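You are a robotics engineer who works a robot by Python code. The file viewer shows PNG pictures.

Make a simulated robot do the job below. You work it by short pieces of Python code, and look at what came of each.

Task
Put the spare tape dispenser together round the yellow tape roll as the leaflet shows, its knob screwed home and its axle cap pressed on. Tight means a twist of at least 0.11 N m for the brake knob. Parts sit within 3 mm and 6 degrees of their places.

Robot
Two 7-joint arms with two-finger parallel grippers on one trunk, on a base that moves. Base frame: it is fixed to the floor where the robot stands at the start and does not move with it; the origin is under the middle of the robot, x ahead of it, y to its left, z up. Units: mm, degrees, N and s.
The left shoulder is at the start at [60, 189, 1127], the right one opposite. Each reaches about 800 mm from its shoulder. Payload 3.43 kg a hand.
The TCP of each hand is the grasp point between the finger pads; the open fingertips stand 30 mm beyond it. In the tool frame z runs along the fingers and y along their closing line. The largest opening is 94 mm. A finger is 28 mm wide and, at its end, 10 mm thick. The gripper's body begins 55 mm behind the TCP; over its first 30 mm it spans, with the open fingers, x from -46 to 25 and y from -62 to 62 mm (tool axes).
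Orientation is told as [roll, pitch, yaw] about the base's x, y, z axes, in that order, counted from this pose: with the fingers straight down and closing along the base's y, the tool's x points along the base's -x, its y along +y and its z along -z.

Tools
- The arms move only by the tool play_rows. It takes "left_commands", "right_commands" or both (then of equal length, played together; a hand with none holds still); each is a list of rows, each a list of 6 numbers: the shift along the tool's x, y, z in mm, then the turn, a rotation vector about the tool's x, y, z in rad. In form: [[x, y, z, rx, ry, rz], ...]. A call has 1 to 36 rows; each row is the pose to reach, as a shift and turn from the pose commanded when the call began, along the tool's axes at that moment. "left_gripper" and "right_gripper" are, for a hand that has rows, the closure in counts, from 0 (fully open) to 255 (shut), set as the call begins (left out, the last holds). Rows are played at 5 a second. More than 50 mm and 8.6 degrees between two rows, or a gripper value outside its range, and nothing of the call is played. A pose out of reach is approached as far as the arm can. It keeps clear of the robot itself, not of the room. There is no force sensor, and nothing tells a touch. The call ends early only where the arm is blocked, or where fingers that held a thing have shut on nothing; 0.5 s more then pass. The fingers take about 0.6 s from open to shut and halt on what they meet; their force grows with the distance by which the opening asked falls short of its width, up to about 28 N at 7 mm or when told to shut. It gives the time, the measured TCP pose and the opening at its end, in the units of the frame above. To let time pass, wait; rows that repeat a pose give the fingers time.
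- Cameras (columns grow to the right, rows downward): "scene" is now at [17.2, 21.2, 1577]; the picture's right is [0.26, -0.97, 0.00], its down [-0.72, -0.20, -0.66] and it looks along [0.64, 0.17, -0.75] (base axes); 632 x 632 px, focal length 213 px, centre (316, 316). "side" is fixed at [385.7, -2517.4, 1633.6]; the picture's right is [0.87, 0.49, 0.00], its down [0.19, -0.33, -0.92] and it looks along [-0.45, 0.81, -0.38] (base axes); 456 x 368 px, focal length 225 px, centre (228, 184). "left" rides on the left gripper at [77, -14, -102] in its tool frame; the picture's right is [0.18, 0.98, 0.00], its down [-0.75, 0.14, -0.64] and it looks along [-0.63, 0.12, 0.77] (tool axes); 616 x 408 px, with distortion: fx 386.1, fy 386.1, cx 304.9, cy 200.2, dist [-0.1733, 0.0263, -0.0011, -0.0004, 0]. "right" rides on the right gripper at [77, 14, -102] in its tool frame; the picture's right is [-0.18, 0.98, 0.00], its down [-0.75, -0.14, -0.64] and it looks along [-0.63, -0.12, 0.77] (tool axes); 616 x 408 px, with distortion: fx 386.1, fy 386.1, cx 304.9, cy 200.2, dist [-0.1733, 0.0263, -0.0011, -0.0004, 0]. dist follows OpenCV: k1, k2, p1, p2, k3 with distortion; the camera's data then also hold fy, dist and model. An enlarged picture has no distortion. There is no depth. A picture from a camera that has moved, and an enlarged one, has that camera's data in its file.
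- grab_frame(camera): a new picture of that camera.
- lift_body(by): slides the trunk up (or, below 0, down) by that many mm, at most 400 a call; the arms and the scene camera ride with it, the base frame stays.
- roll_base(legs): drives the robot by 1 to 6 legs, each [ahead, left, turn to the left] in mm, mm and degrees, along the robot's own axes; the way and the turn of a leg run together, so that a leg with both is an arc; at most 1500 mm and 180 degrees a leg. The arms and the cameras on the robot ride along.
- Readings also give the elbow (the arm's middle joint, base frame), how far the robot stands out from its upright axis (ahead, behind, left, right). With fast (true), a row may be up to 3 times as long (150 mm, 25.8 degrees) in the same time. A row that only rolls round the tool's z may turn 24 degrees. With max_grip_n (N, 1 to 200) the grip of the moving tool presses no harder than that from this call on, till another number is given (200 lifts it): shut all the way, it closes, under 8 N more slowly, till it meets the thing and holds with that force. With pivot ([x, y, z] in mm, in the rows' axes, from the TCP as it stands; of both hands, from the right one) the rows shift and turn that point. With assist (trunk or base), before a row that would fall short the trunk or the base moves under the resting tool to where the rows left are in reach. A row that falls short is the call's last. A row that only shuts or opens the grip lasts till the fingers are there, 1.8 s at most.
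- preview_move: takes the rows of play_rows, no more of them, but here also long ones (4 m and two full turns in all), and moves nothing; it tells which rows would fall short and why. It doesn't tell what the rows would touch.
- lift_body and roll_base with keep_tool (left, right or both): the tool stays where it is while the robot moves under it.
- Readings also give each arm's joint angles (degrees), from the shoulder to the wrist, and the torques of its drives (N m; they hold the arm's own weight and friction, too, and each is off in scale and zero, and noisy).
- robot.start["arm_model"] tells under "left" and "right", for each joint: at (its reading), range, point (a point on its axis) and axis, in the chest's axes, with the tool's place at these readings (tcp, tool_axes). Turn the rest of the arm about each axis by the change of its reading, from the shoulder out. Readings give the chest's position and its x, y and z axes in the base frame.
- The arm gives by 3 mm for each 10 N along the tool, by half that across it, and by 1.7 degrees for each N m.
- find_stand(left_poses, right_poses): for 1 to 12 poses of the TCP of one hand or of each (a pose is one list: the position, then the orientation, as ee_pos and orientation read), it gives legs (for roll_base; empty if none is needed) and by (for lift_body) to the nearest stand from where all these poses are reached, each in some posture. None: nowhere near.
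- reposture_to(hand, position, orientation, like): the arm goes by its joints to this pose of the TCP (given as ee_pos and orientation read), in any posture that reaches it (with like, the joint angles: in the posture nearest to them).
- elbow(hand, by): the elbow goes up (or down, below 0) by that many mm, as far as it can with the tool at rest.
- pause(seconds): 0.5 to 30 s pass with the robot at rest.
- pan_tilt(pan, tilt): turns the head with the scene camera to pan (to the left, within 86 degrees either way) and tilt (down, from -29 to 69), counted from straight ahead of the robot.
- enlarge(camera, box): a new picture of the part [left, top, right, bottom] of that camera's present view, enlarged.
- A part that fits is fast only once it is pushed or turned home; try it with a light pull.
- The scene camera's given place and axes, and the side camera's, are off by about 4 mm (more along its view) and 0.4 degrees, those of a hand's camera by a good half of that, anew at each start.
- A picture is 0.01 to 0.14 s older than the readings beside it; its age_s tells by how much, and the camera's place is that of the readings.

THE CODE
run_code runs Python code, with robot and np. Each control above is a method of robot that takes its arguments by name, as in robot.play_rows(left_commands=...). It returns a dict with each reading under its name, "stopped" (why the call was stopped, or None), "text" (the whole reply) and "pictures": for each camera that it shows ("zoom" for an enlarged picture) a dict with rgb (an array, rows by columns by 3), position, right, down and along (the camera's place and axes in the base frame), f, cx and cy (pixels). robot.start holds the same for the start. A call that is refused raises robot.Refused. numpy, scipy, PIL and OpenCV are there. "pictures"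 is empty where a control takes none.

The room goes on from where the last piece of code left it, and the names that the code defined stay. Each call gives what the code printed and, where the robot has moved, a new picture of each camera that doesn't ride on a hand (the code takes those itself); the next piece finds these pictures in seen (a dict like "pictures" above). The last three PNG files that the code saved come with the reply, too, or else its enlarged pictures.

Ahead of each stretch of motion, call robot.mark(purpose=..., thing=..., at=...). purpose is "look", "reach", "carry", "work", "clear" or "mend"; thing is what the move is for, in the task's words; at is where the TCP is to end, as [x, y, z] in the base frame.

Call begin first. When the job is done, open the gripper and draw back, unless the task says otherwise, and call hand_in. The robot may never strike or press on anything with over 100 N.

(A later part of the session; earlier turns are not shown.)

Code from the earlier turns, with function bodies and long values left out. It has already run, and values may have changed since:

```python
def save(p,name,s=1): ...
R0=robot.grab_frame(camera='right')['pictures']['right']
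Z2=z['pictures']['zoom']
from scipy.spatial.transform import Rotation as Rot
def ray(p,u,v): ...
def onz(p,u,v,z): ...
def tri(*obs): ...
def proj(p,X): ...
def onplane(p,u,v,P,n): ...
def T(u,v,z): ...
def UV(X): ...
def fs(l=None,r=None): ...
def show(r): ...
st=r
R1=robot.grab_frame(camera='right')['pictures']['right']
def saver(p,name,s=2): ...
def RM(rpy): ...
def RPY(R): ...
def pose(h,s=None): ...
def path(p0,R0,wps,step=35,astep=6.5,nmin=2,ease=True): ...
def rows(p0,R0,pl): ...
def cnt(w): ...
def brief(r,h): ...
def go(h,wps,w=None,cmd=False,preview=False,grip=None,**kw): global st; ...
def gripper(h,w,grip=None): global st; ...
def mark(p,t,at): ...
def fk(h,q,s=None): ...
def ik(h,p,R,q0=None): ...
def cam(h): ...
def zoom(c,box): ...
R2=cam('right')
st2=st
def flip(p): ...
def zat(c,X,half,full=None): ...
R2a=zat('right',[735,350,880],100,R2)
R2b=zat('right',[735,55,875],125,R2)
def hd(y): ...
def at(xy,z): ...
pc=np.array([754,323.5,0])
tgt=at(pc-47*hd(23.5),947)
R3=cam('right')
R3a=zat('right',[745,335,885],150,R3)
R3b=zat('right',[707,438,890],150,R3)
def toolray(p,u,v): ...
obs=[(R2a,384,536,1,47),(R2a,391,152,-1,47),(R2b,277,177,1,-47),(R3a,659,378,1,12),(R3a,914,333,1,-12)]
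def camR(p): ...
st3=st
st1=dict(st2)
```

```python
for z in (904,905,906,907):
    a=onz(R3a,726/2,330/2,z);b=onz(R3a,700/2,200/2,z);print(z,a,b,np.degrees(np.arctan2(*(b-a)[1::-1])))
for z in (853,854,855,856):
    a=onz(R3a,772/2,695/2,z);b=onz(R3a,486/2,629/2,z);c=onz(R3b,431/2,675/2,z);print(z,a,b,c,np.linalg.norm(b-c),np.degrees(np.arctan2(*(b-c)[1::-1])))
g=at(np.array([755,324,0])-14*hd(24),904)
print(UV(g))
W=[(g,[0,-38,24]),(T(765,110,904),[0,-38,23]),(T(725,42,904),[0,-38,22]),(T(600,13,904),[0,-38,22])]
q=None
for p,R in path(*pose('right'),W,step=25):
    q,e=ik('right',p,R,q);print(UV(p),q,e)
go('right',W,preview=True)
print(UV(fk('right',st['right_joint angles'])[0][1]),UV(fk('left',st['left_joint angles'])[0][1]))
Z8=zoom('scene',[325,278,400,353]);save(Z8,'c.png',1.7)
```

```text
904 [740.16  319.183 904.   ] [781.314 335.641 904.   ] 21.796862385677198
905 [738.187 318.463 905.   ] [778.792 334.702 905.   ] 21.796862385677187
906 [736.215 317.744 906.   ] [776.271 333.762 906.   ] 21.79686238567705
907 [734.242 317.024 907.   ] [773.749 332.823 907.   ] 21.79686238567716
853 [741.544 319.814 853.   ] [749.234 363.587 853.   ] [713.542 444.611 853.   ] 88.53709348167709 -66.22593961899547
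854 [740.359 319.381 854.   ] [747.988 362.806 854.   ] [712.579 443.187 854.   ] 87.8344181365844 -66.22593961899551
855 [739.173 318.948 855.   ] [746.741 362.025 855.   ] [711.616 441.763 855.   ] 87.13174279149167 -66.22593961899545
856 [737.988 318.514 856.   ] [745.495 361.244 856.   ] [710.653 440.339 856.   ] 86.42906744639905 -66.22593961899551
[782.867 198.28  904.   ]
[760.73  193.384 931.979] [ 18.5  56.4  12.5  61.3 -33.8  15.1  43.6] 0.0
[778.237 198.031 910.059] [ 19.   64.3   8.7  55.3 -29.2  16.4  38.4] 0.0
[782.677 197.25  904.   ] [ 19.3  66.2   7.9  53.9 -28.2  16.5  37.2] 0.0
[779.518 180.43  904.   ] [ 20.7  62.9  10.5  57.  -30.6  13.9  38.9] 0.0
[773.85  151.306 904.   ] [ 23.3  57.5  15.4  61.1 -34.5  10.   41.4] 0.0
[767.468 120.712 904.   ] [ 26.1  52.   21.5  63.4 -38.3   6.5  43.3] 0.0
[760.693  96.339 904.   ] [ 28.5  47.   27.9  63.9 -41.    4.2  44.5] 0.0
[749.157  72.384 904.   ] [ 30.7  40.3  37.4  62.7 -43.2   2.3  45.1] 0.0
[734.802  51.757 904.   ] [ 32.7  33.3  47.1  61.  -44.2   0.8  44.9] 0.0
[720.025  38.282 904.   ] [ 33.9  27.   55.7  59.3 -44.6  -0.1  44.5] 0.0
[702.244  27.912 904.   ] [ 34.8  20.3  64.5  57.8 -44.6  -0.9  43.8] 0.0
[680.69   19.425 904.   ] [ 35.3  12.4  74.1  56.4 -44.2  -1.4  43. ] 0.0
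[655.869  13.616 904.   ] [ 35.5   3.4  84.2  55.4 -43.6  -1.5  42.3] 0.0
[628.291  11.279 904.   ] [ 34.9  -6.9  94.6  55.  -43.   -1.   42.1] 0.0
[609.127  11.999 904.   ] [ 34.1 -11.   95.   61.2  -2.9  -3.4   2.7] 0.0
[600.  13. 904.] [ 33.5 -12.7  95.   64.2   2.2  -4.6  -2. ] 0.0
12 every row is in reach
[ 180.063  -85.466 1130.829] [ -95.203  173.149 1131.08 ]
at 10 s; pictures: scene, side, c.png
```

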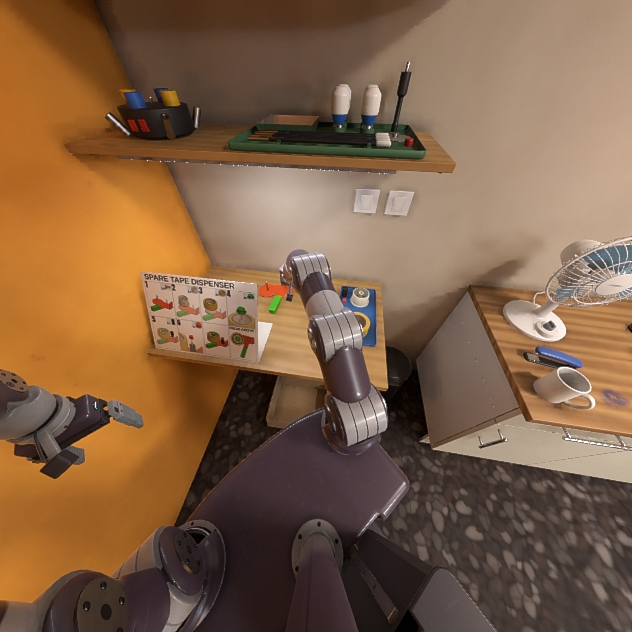

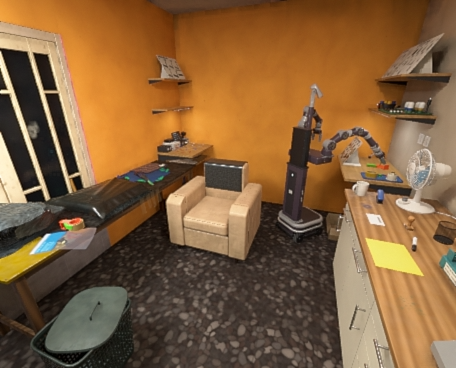

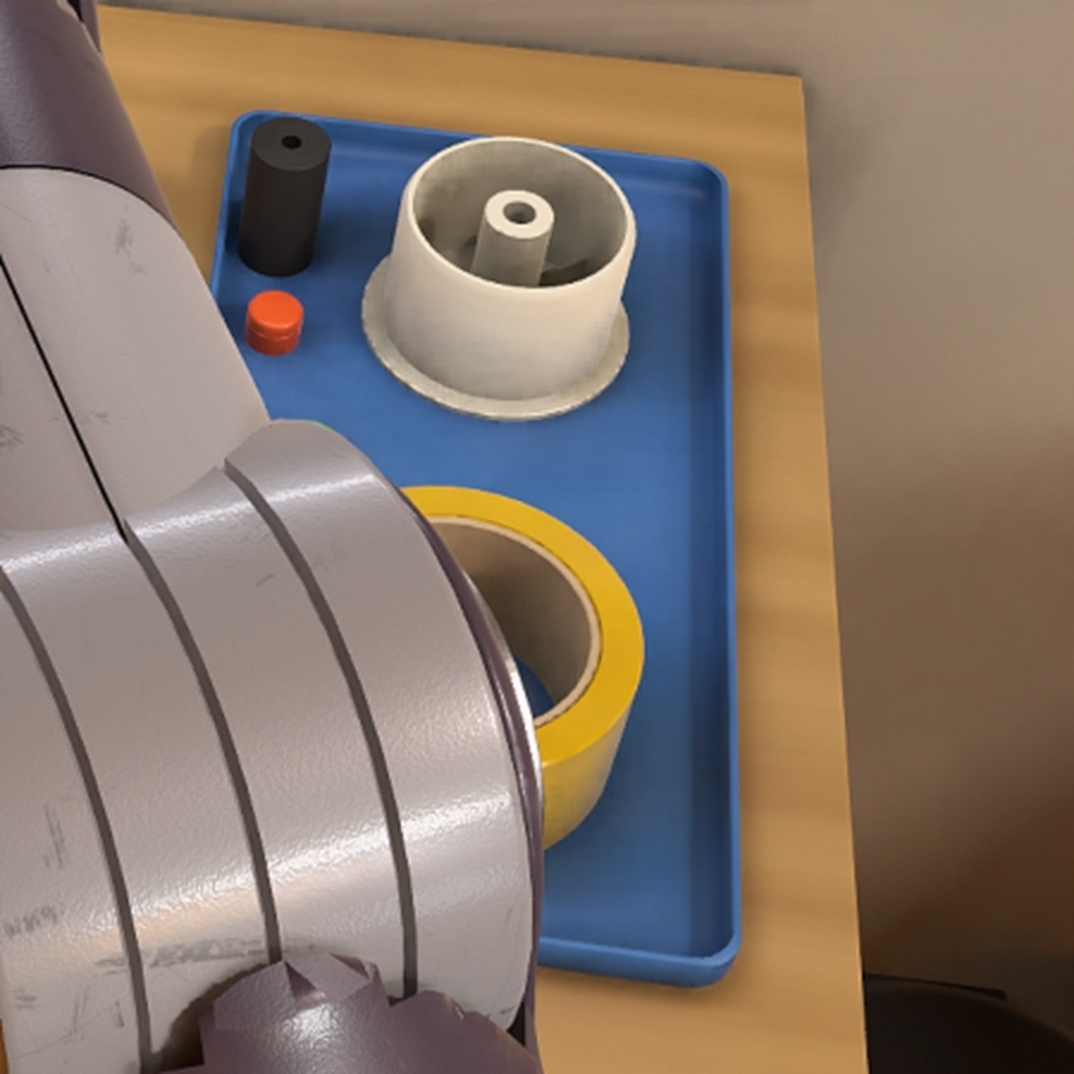

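```python
COFF={'right':np.array([77.1,13.6,-101.8]),'left':np.array([77.1,-13.6,-101.8])}
g=at(np.array([757,325.6,0])-15*hd(23),904.5)
mark('reach','tape dispenser frame',g)
go('right',[(g,[0,-38,23])],step=25)
gripper('right',0)
R4=cam('right');saver(R4,'r4.png')
```

```text
right stop None t 11.2 pos [743.8, 322.8, 904.4] ori [0.0, -37.7, 23.1] w 24.0 
   q [18.8, 67.1, 7.2, 52.4, -27.9, 18.2, 37.7] tau [-0.16, -19.02, -11.36, -5.35, -0.23, -0.6, 0.0] chest [1.0, 0.5, 1132.0]
right stop None t 11.7 pos [743.8, 323.1, 904.1] ori [-0.1, -38.2, 23.1] w 3.6 
   q [18.7, 66.8, 7.7, 52.4, -29.2, 17.7, 39.1] tau [-0.25, -18.47, -11.08, -5.32, -0.28, -0.52, -0.04] chest [1.1, 0.5, 1132.0]
at 12 s; pictures: scene, side, r4.png
```

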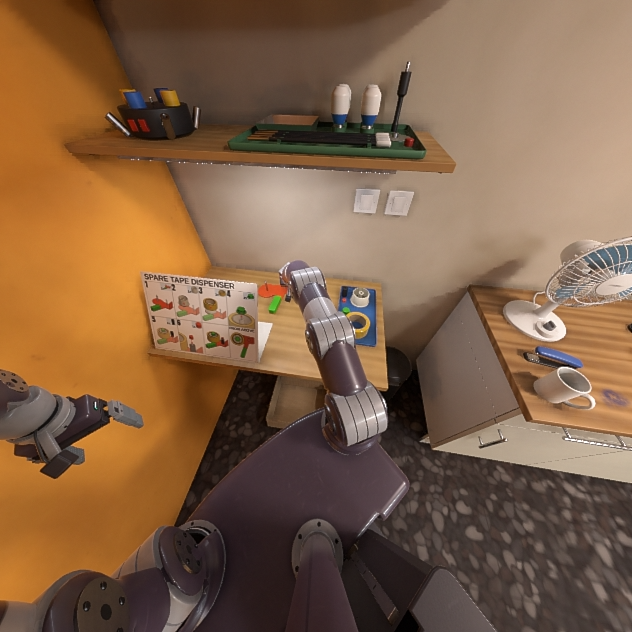

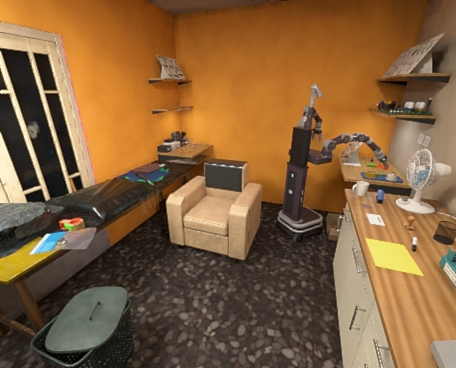

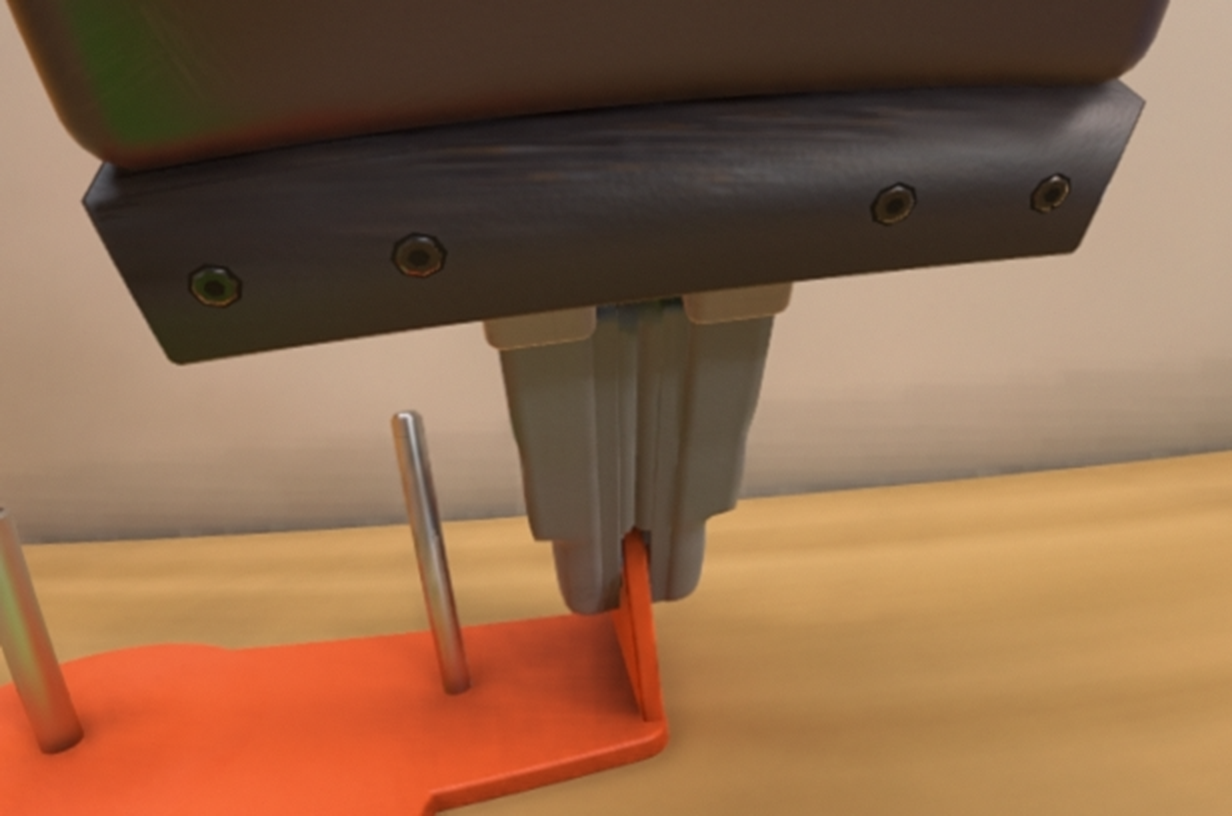

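```python
R4a=zat('right',[745,345,885],150,R4)
W=[(T(765,110,907),[0,-38.2,23]),(T(725,44,907),[0,-38.2,22.5]),(T(650,20,906),[0,-38.2,22]),(T(600,13,904.3),[0,-38.2,22])]
mark('carry','tape dispenser frame',W[-1][0])
go('right',W,step=20)
R5=cam('right');saver(R5,'r5.png');st5=st
R5a=zat('right',T(605,35,885),150,R5)
S5=zoom('side',[352,148,400,188]);save(S5,'s.png',2.5)
```

```text
right stop None t 15.7 pos [589.9, 103.4, 907.1] ori [0.5, -38.1, 21.9] w 3.9 
   q [34.4, -14.9, 97.1, 63.2, -13.0, -3.7, 12.5] tau [-0.3, -8.37, -11.39, -4.75, -0.05, -0.86, 0.15] chest [1.1, 0.9, 1131.8]
at 16 s; pictures: scene, side, r5.png, s.png
```

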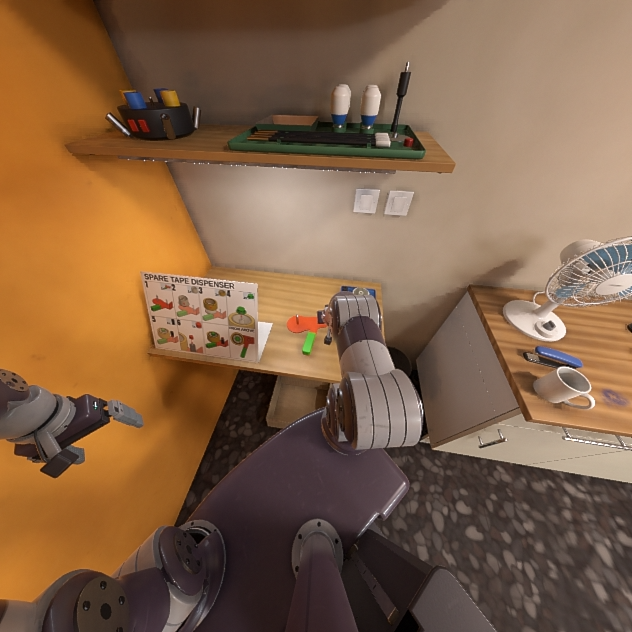

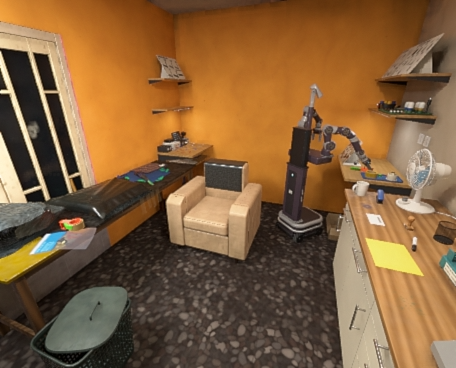

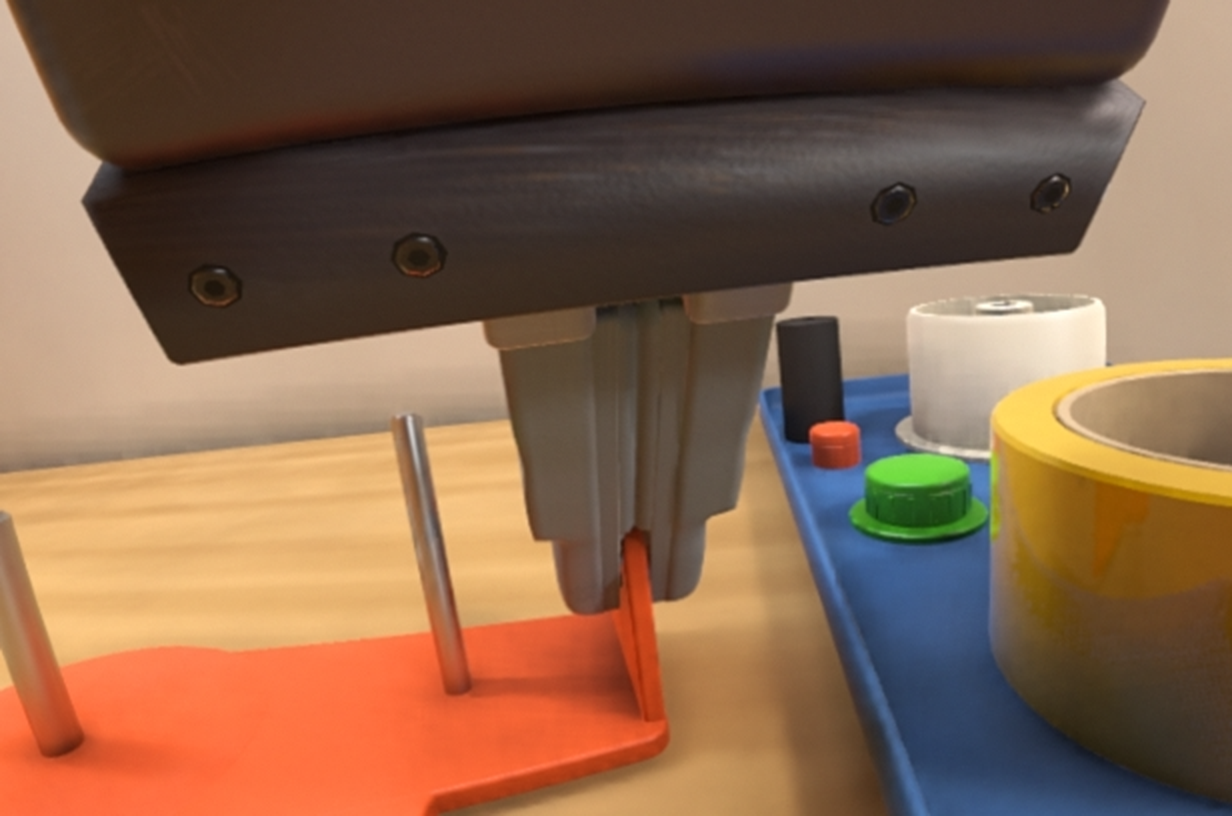

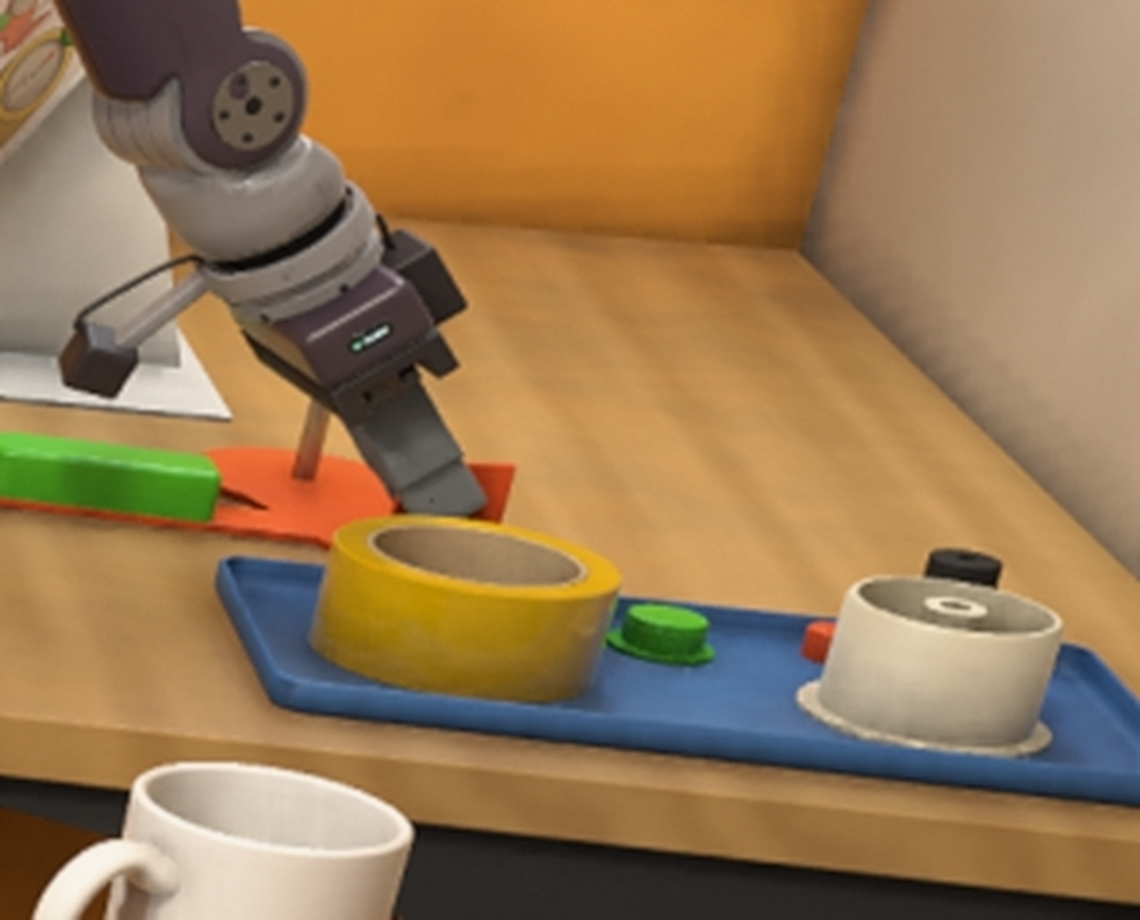

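```python
R5b=zat('right',[745,30,880],75,R5);save(R5b,'a.png',2)
R5c=zat('right',[600,-10,885],150,R5)
def cpose(h,p):
    # TCP implied by a hand picture's camera data
    t,R=p['tcp'] if 'tcp' in p else pose(h)
    return np.array(p['position'])-R@COFF[h]
print(cpose('right',R4a),cpose('right',R5a))
p,R=pose('right')
mark('carry','tape dispenser frame',p+[0,0,-2.5])
go('right',[(p+[0,0,-2.5],R)],nmin=1)
mark('clear','tape dispenser frame',p+[0,0,-2.5])
gripper('right',22)
R6=cam('right');saver(R6,'r6.png');st6=st
R6a=zat('right',T(605,35,885),150,R6);R6b=zat('right',[745,30,880],75,R6);R6c=zat('right',[600,-10,885],150,R6);save(R6c,'b.png',2)
print(cpose('right',R6a))
```

```text
[742.63  323.192 904.898] [590.882 103.792 907.573]
right stop None t 16.8 pos [590.9, 105.1, 905.5] ori [0.2, -38.2, 21.8] w 3.9 
   q [34.2, -11.1, 92.5, 66.9, -3.6, -6.6, 3.4] tau [-0.96, -7.39, -9.77, -4.02, -0.03, -0.53, 0.11] chest [-0.4, 1.2, 1132.8]
right stop None t 17.4 pos [589.3, 104.9, 903.6] ori [0.3, -38.1, 21.9] w 21.9 
   q [33.9, -11.1, 92.8, 66.6, -2.4, -6.5, 2.4] tau [-0.24, -8.09, -10.65, -4.08, -0.08, -0.72, 0.0] chest [-0.3, 1.2, 1132.8]
[588.689 106.051 902.609]
at 17 s; pictures: scene, side, a.png, r6.png, b.png
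```

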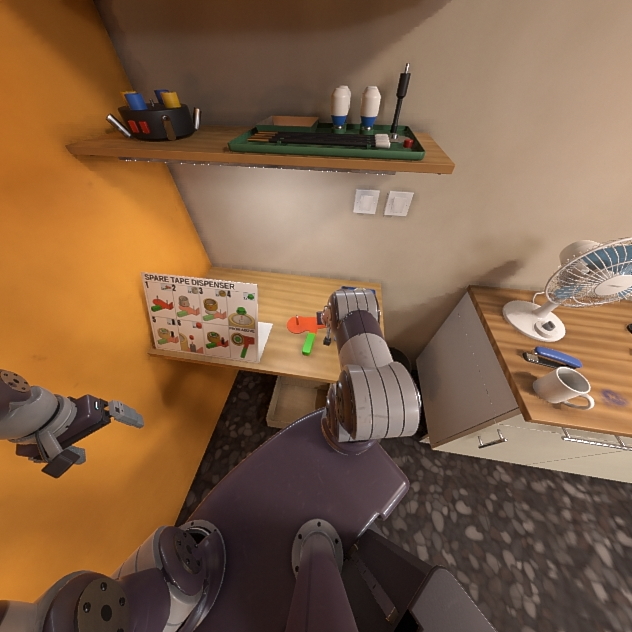

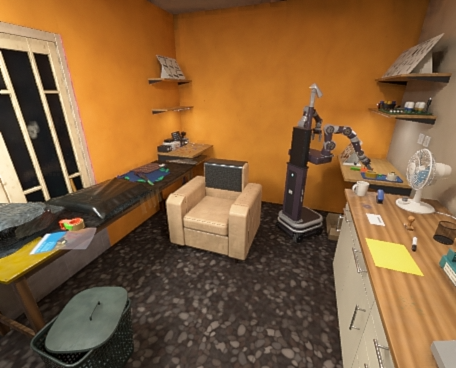

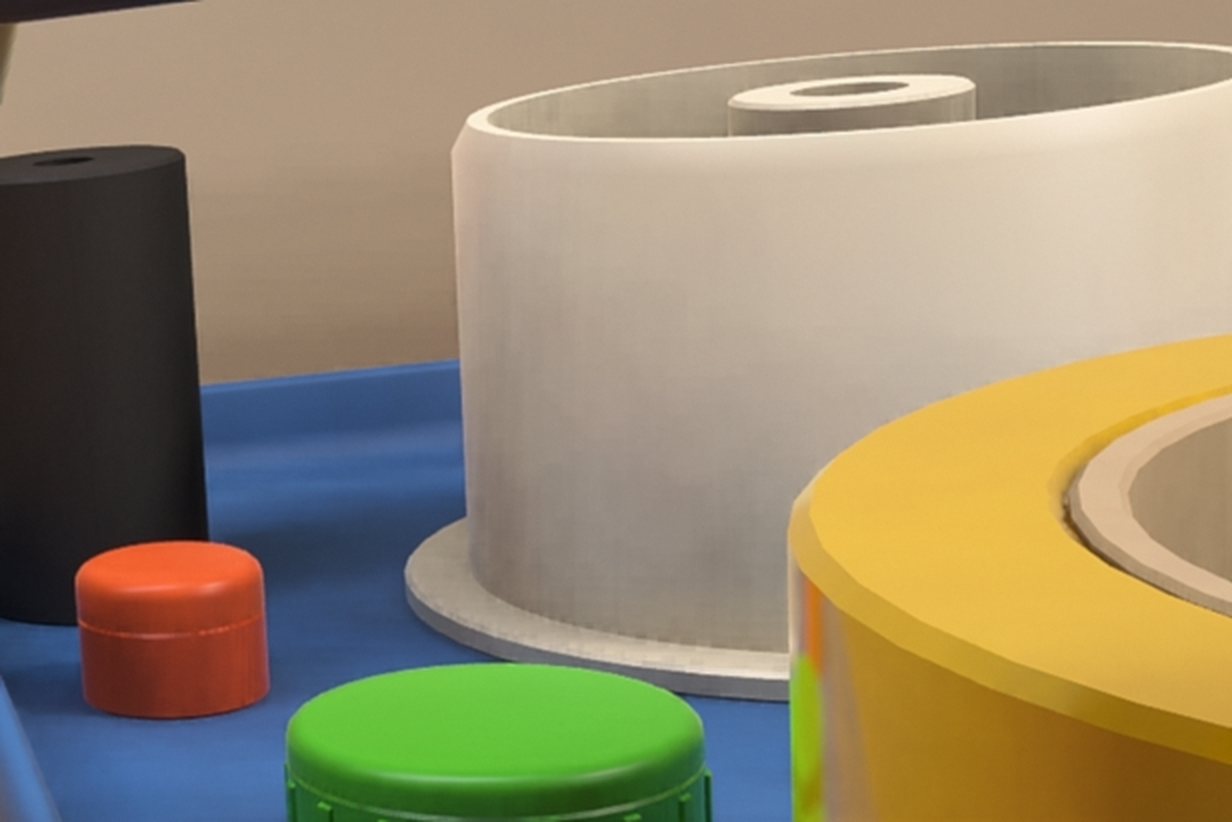

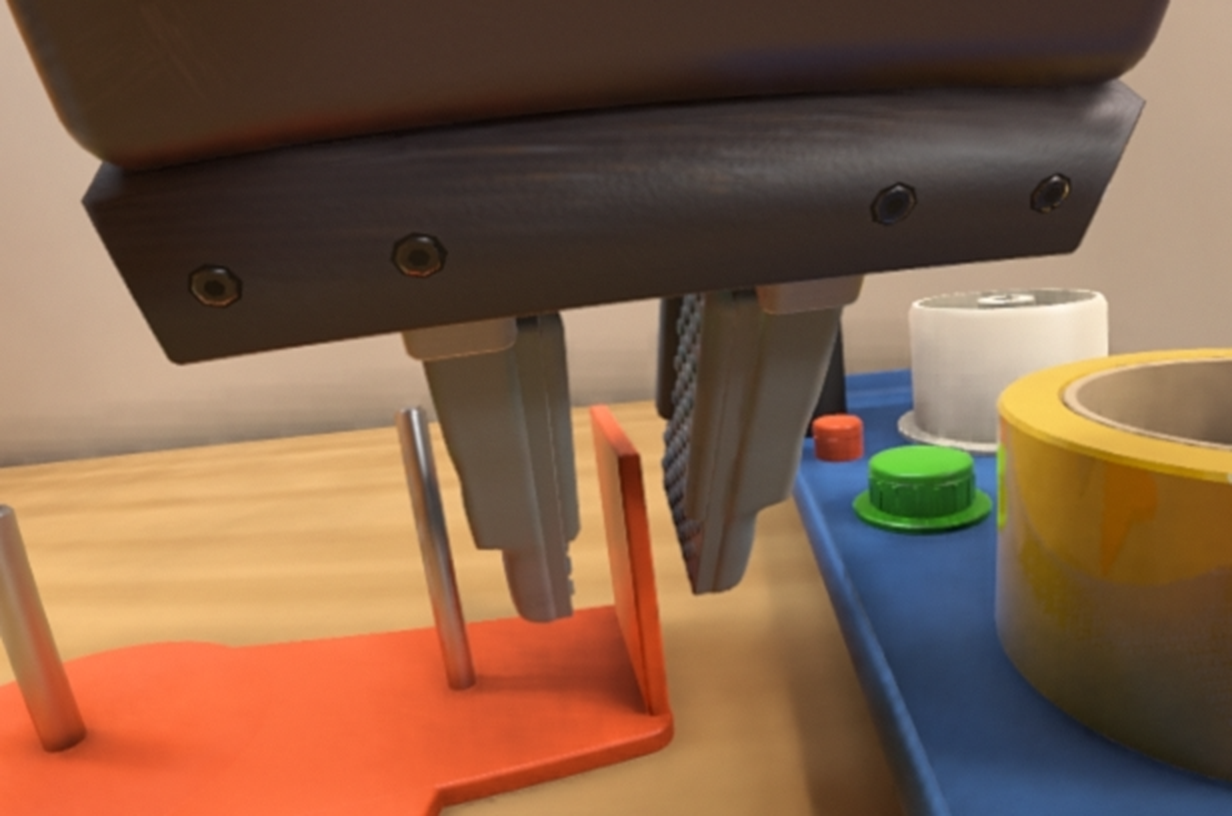

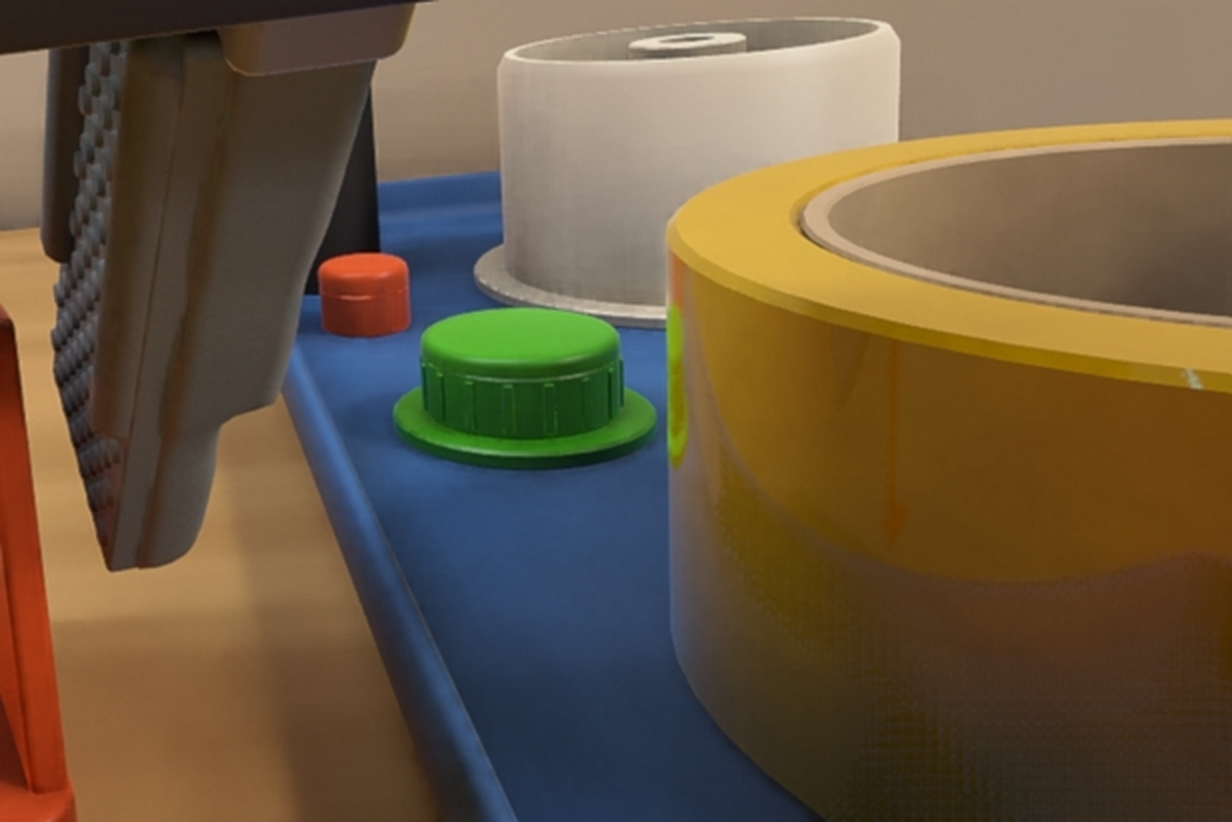

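```python
print('hub top',tri((R2b,1168/2,143/2),(R5b,850/2,89/2),(R6c,688/2,41/2)),tri((R2b,1168/2,143/2),(R5b,850/2,89/2),(R6c,688/2,41/2),(Z2,492/1.5,246/1.5),(Z8,519/1.7,212/1.7)))
print('roller top',tri((R2b,716/2,104/2),(R5b,63/2,162/2)),tri((R2b,716/2,104/2),(R5b,63/2,162/2),(Z2,290/1.5,192/1.5),(Z8,291/1.7,142/1.7)))
print('cap top',tri((R2b,799/2,361/2),(R5b,169/2,563/2)))
print('knob top',tri((R2b,1096/2,604/2),(R5b,495/2,716/2),(R6c,520/2,333/2)))
def dia(p,a,b,X,s=2):
    o,d1=ray(p,a[0]/s,a[1]/s);o,d2=ray(p,b[0]/s,b[1]/s)
    an=abs(np.arctan2(d1[1],d1[0])-np.arctan2(d2[1],d2[0]));return 2*np.linalg.norm(np.array(X)[:2]-o[:2])*np.sin(an/2)
def hgt(p,a,X,r,s=2):
    o,d=ray(p,a[0]/s,a[1]/s);return o[2]+(np.linalg.norm(np.array(X)[:2]-o[:2])-r)*d[2]/np.linalg.norm(d[:2])
HUB=tri((R2b,1168/2,143/2),(R5b,850/2,89/2),(R6c,688/2,41/2))[0];ROL=tri((R2b,716/2,104/2),(R5b,63/2,162/2))[0];CAP=tri((R2b,799/2,361/2),(R5b,169/2,563/2))[0];KNB=tri((R2b,1096/2,604/2),(R5b,495/2,716/2),(R6c,520/2,333/2))[0]
print('hub d',dia(R6c,(499,100),(900,80),HUB),'bore',dia(R5b,(790,93),(910,85),HUB),'bottom',hgt(R5b,(780,701),HUB,43))
print('roller d',dia(R2b,(641,180),(773,210),ROL),'bore',dia(R2b,(699,102),(733,106),ROL),'bottom',hgt(R5b,(70,624),ROL,12))
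print('cap d',dia(R5b,(80,650),(268,640),CAP),'bottom',hgt(R5b,(176,717),CAP,9))
print('knob d',dia(R6c,(421,350),(620,345),KNB),'flange',dia(R6c,(393,418),(656,415),KNB),'bottom',hgt(R6c,(525,468),KNB,20),'fl top',hgt(R6c,(525,455),KNB,20))
M0=[711.6,441.8];A0=[746.7,362]
print('main d',dia(R3b,(332,500),(417,475),M0),'stud',dia(R3b,(301,338),(353,325),M0),'top',hgt(R3b,(320,305),M0,0),'shoulder',hgt(R3b,(337,362),M0,0),'foot',hgt(R3b,(431,675),M0,0))
print('small d',dia(R3a,(427,400),(471,395),A0),'top',hgt(R3a,(420,234),A0,0),'foot',hgt(R3a,(486,629),A0,0))
Z9=zoom('scene',[270,295,340,365]);save(Z9,'c.png',1.7)
```

```text
hub top (array([780.1,  -1.4, 902.6]), [0.4, 1.2, 1.3]) (array([779.3,  -2.5, 902. ]), [1.3, 2.4, 1.3, 2.0, 2.2])
roller top (array([789.6,  75.2, 902.5]), [0.1, 0.1]) (array([788.7,  73.7, 901.9]), [1.9, 1.5, 1.5, 1.8])
cap top (array([748.9,  67.3, 867.2]), [0.4, 0.4])
knob top (array([689.1,  44.6, 868.5]), [0.1, 1.2, 1.2])
hub d 74.21218232194134 bore 10.540805846057197 bottom 853.7221624481624
roller d 25.434274778211677 bore 6.317774965649772 bottom 853.7102257339715
cap d 17.797595456283968 bottom 854.593024507701
knob d 29.577859747004805 flange 39.44162511195768 bottom 852.4131137274542 fl top 854.473766979682
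main d 9.952423177465555 stud 5.8337839242325 top 914.7089303706666 shoulder 906.0614572571443 foot 854.9874747759478
small d 5.661218054084417 top 913.2524114198613 foot 855.0330046880447
at 17 s; pictures: c.png
```

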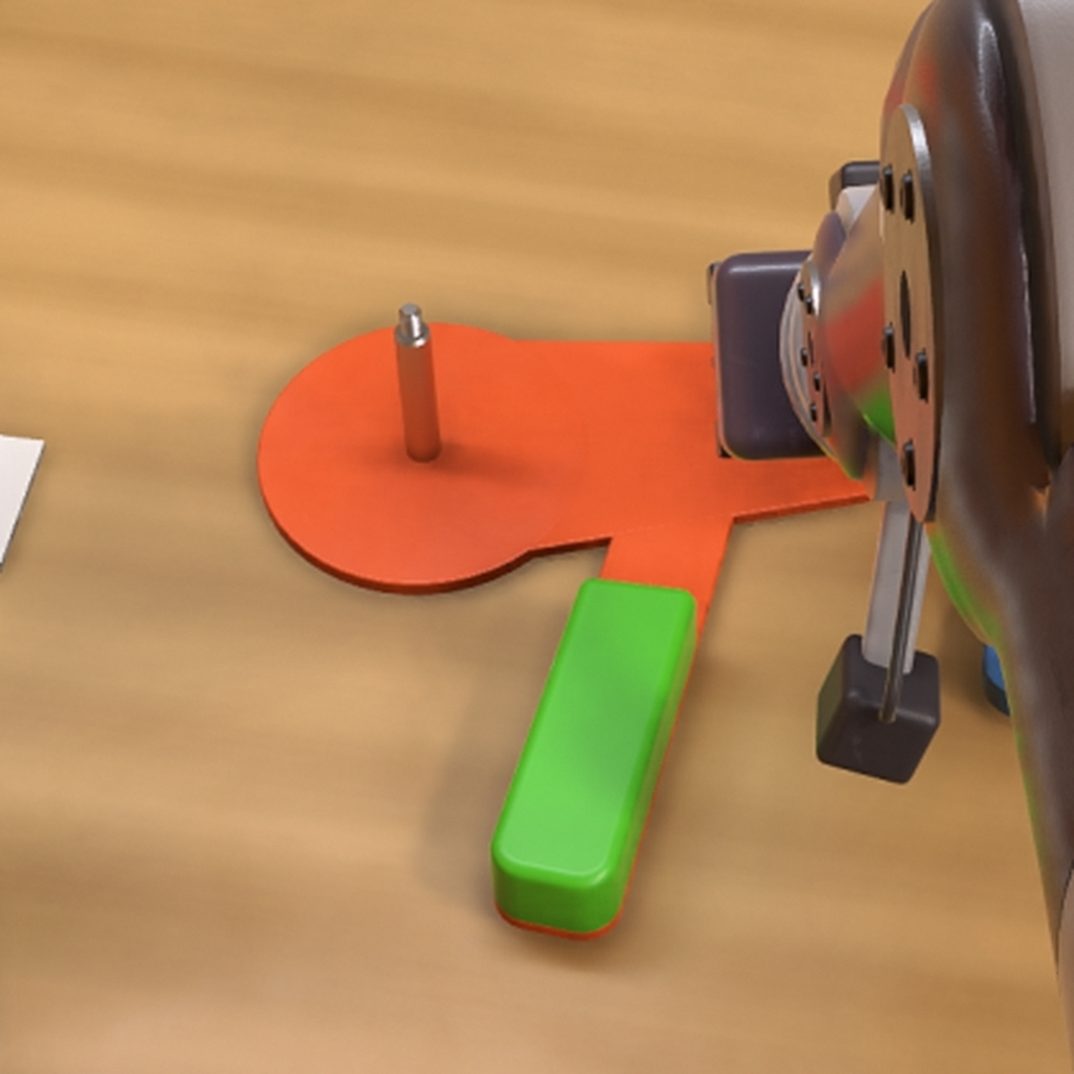

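```python
W=[(T(602,12,958),[0,-34,22]),(T(645,-60,990),[0,-25,26]),(T(715,-135,985),[0,-18,29])]
mark('reach','hub',W[-1][0])
go('right',W,step=35)
R7=cam('right');saver(R7,'r7.png');st7=st
R7a=zat('right',[780,-1,880],130,R7);save(R7a,'a.png',2)
R7b=zat('right',[760,65,875],110,R7);R7c=zat('right',KNB,80,R7)
print(ik('right',at(HUB-5.4*hd(29),907.6),[0,-18,29]))
Z10=zoom('scene',[275,295,345,365]);save(Z10,'c.png',1.7)
```

```text
right stop None t 19.7 pos [728.6, -21.9, 984.2] ori [0.2, -17.8, 28.9] w 21.9 
   q [55.4, 25.9, 46.7, 47.8, 12.2, 44.5, -36.1] tau [0.07, -14.31, -11.6, -5.5, 0.08, -0.24, -0.06] chest [1.9, 0.8, 1131.2]
(array([ 53.4,  48.3,  37.7,  35.3,  11.6,  43.1, -34.1]), np.float64(0.0))
at 20 s; pictures: scene, side, r7.png, a.png, c.png
```

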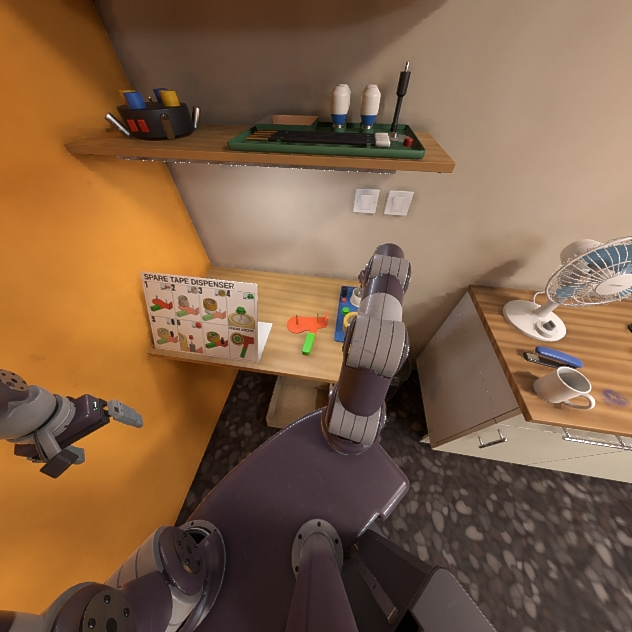

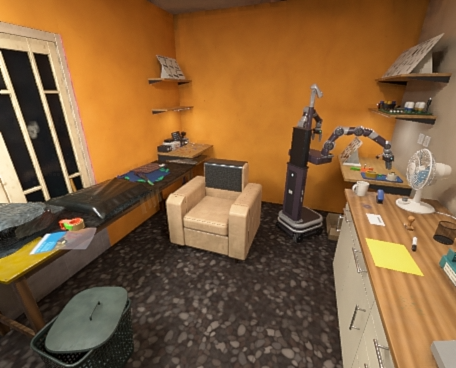

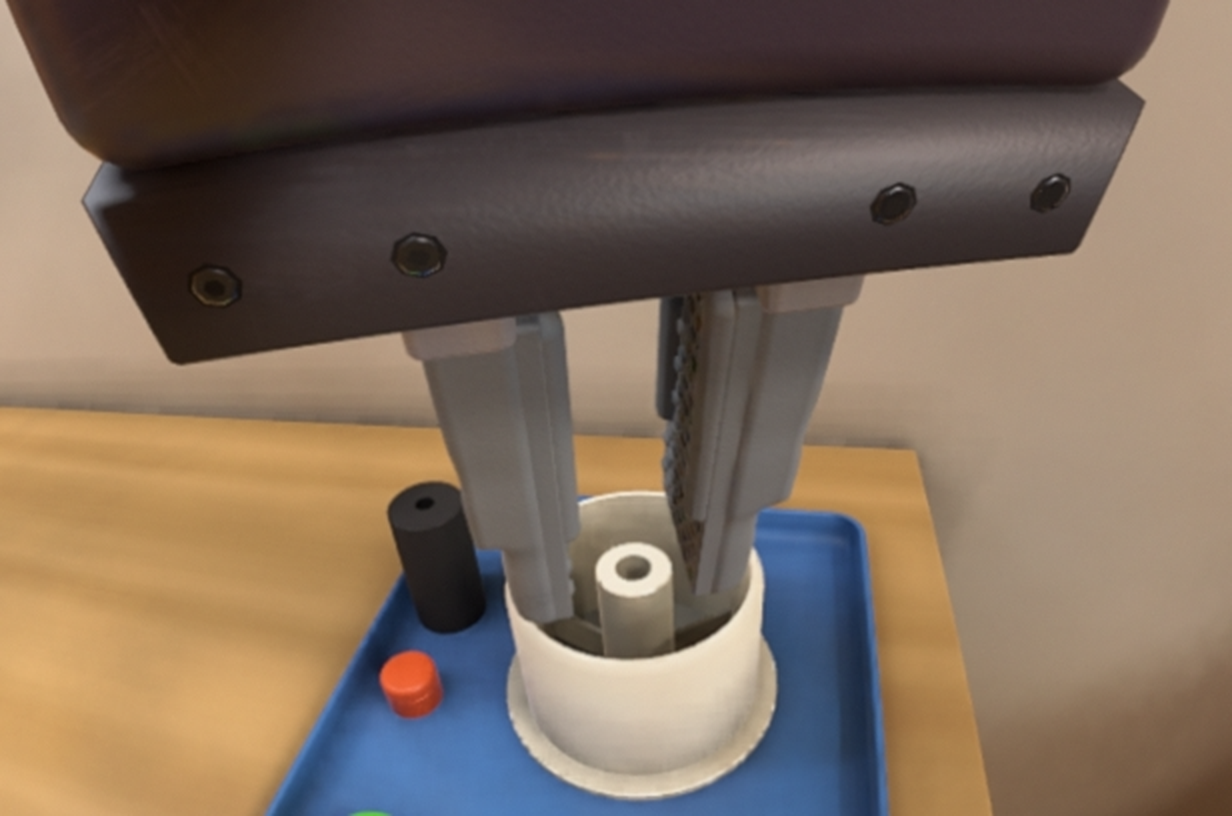

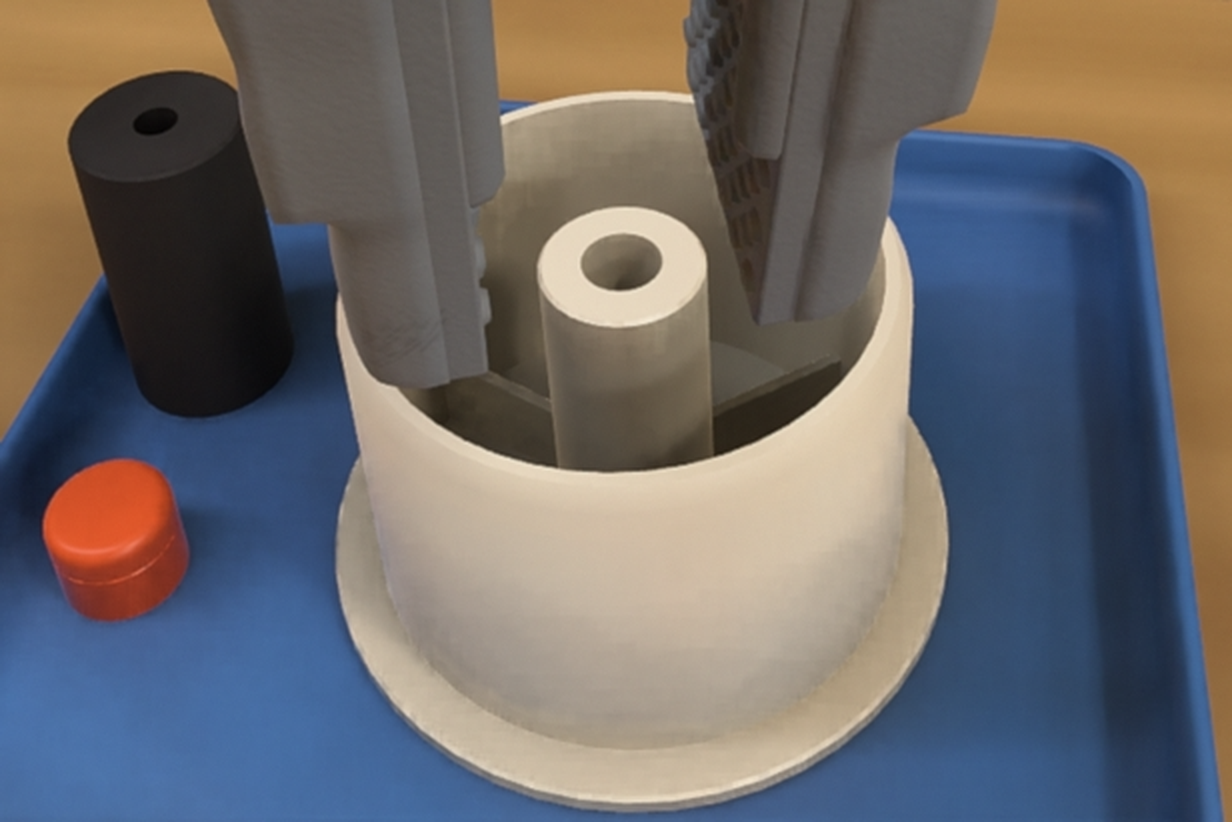

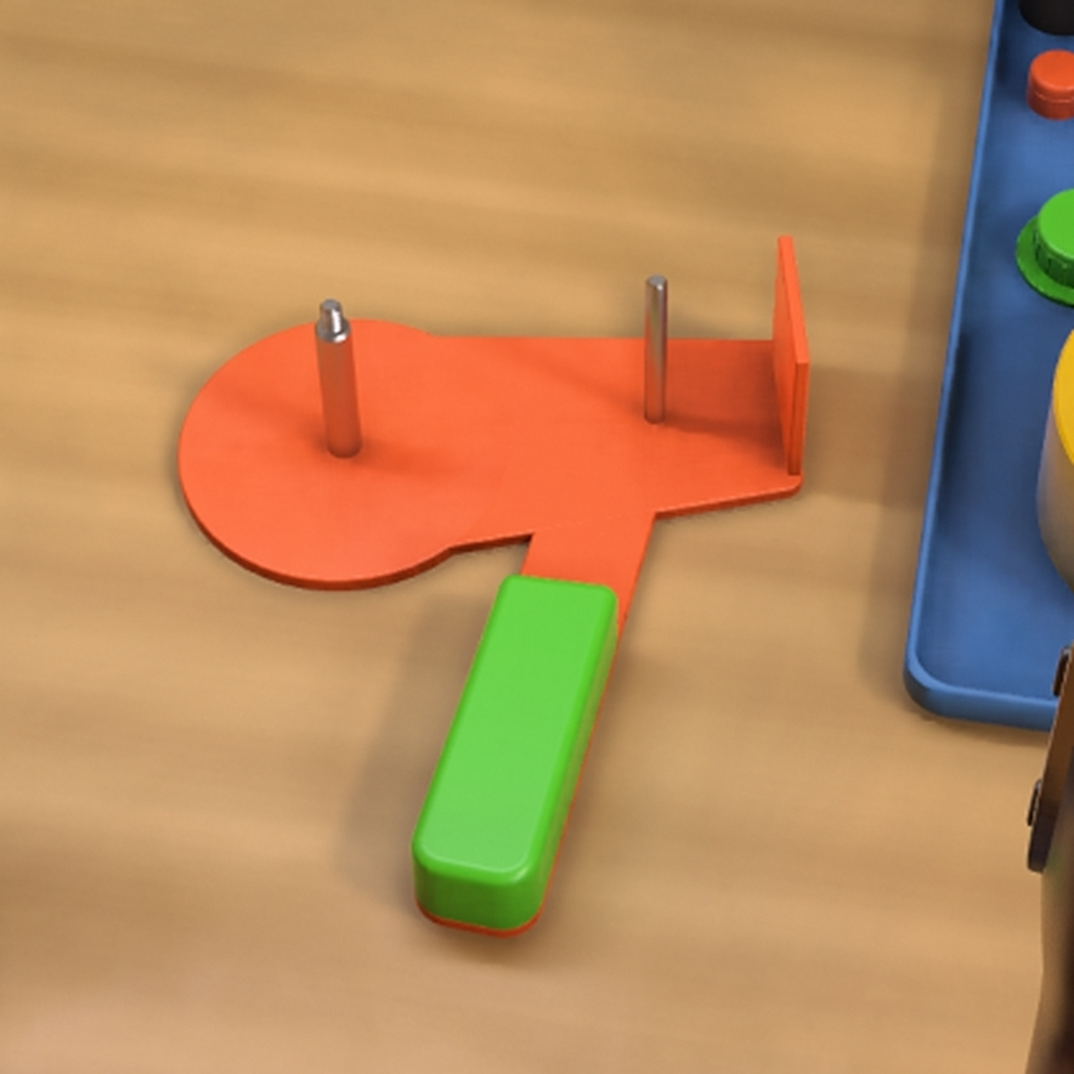

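```python
print('hub top',tri((R2b,1168/2,143/2),(R5b,850/2,89/2),(R6c,688/2,41/2),(R7a,622/2,262/2)),onz(R7a,622/2,262/2,902.6))
print('roller top',tri((R2b,716/2,104/2),(R5b,63/2,162/2),(R7a,156/2,121/2)),onz(R7a,156/2,121/2,902.5))
print('cap top',tri((R2b,799/2,361/2),(R5b,169/2,563/2),(R7a,108/2,506/2)))
for z in(854,855):
  print('scene: main',onz(Z10,343/1.7,446/1.7,z),'small',onz(Z10,654/1.7,416/1.7,z))
  print('hand: main',onz(R6,616-63/2,408-740/2,z),'small',onz(R6,616-461/2,408-683/2,z))
print('handle top near',UV(onz(Z10,473/1.7,870/1.7,878)),'far',UV(onz(Z10,561/1.7,580/1.7,878)),'end bottom',UV(onz(Z10,477/1.7,934/1.7,850)),UV(onz(Z10,418/1.7,900/1.7,852)),UV(onz(Z10,543/1.7,912/1.7,852)))
print(hgt(Z10,(473,878),onz(Z10,477/1.7,934/1.7,850),0,1.7))
```

```text
hub top (array([781.6,  -2. , 902.2]), [0.5, 1.4, 1.1, 0.4]) [781.325  -2.536 902.6  ]
roller top (array([792.2,  74.5, 901.6]), [0.5, 0.9, 0.6]) [791.214  73.081 902.5  ]
cap top (array([752.2,  66.4, 865.6]), [0.9, 1.1, 0.6])
scene: main [553.609 223.62  854.   ] small [590.56  143.844 854.   ]
hand: main [556.505 223.712 854.   ] small [592.257 145.57  854.   ]
scene: main [552.904 223.277 855.   ] small [589.804 143.61  855.   ]
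hand: main [555.43  221.845 855.   ] small [590.742 144.665 855.   ]
handle top near [439.79   69.691 878.   ] far [528.989  62.922 878.   ] end bottom [437.887  69.361 850.   ] [444.03   85.591 852.   ] [445.5    53.798 852.   ]
877.4680118063088
at 20 s; pictures: none, as the robot has not moved
```

```python
HUB=np.array([781.4,-2.4,902.5]);g=at(HUB-5.4*hd(29),907.5)
mark('reach','hub',g)
go('right',[(at(HUB-14*hd(29),950),[0,-18,29]),(g,[0,-18,29])],w=94,step=18)
R8=cam('right');saver(R8,'r8.png');st8=st
R8a=zat('right',[781,-2,880],170,R8);save(R8a,'a.png',2);print(cpose('right',R8a),g)
```

```text
right stop None t 22.2 pos [775.8, -4.6, 908.4] ori [-0.4, -18.0, 29.1] w 94.0 
   q [53.4, 48.1, 37.9, 34.9, 11.2, 43.3, -33.7] tau [-0.07, -16.56, -11.54, -5.55, 0.06, -0.16, -0.02] chest [2.2, 0.8, 1131.2]
[775.991  -3.058 908.4  ] [776.677  -5.018 907.5  ]
at 22 s; pictures: scene, side, r8.png, a.png
```

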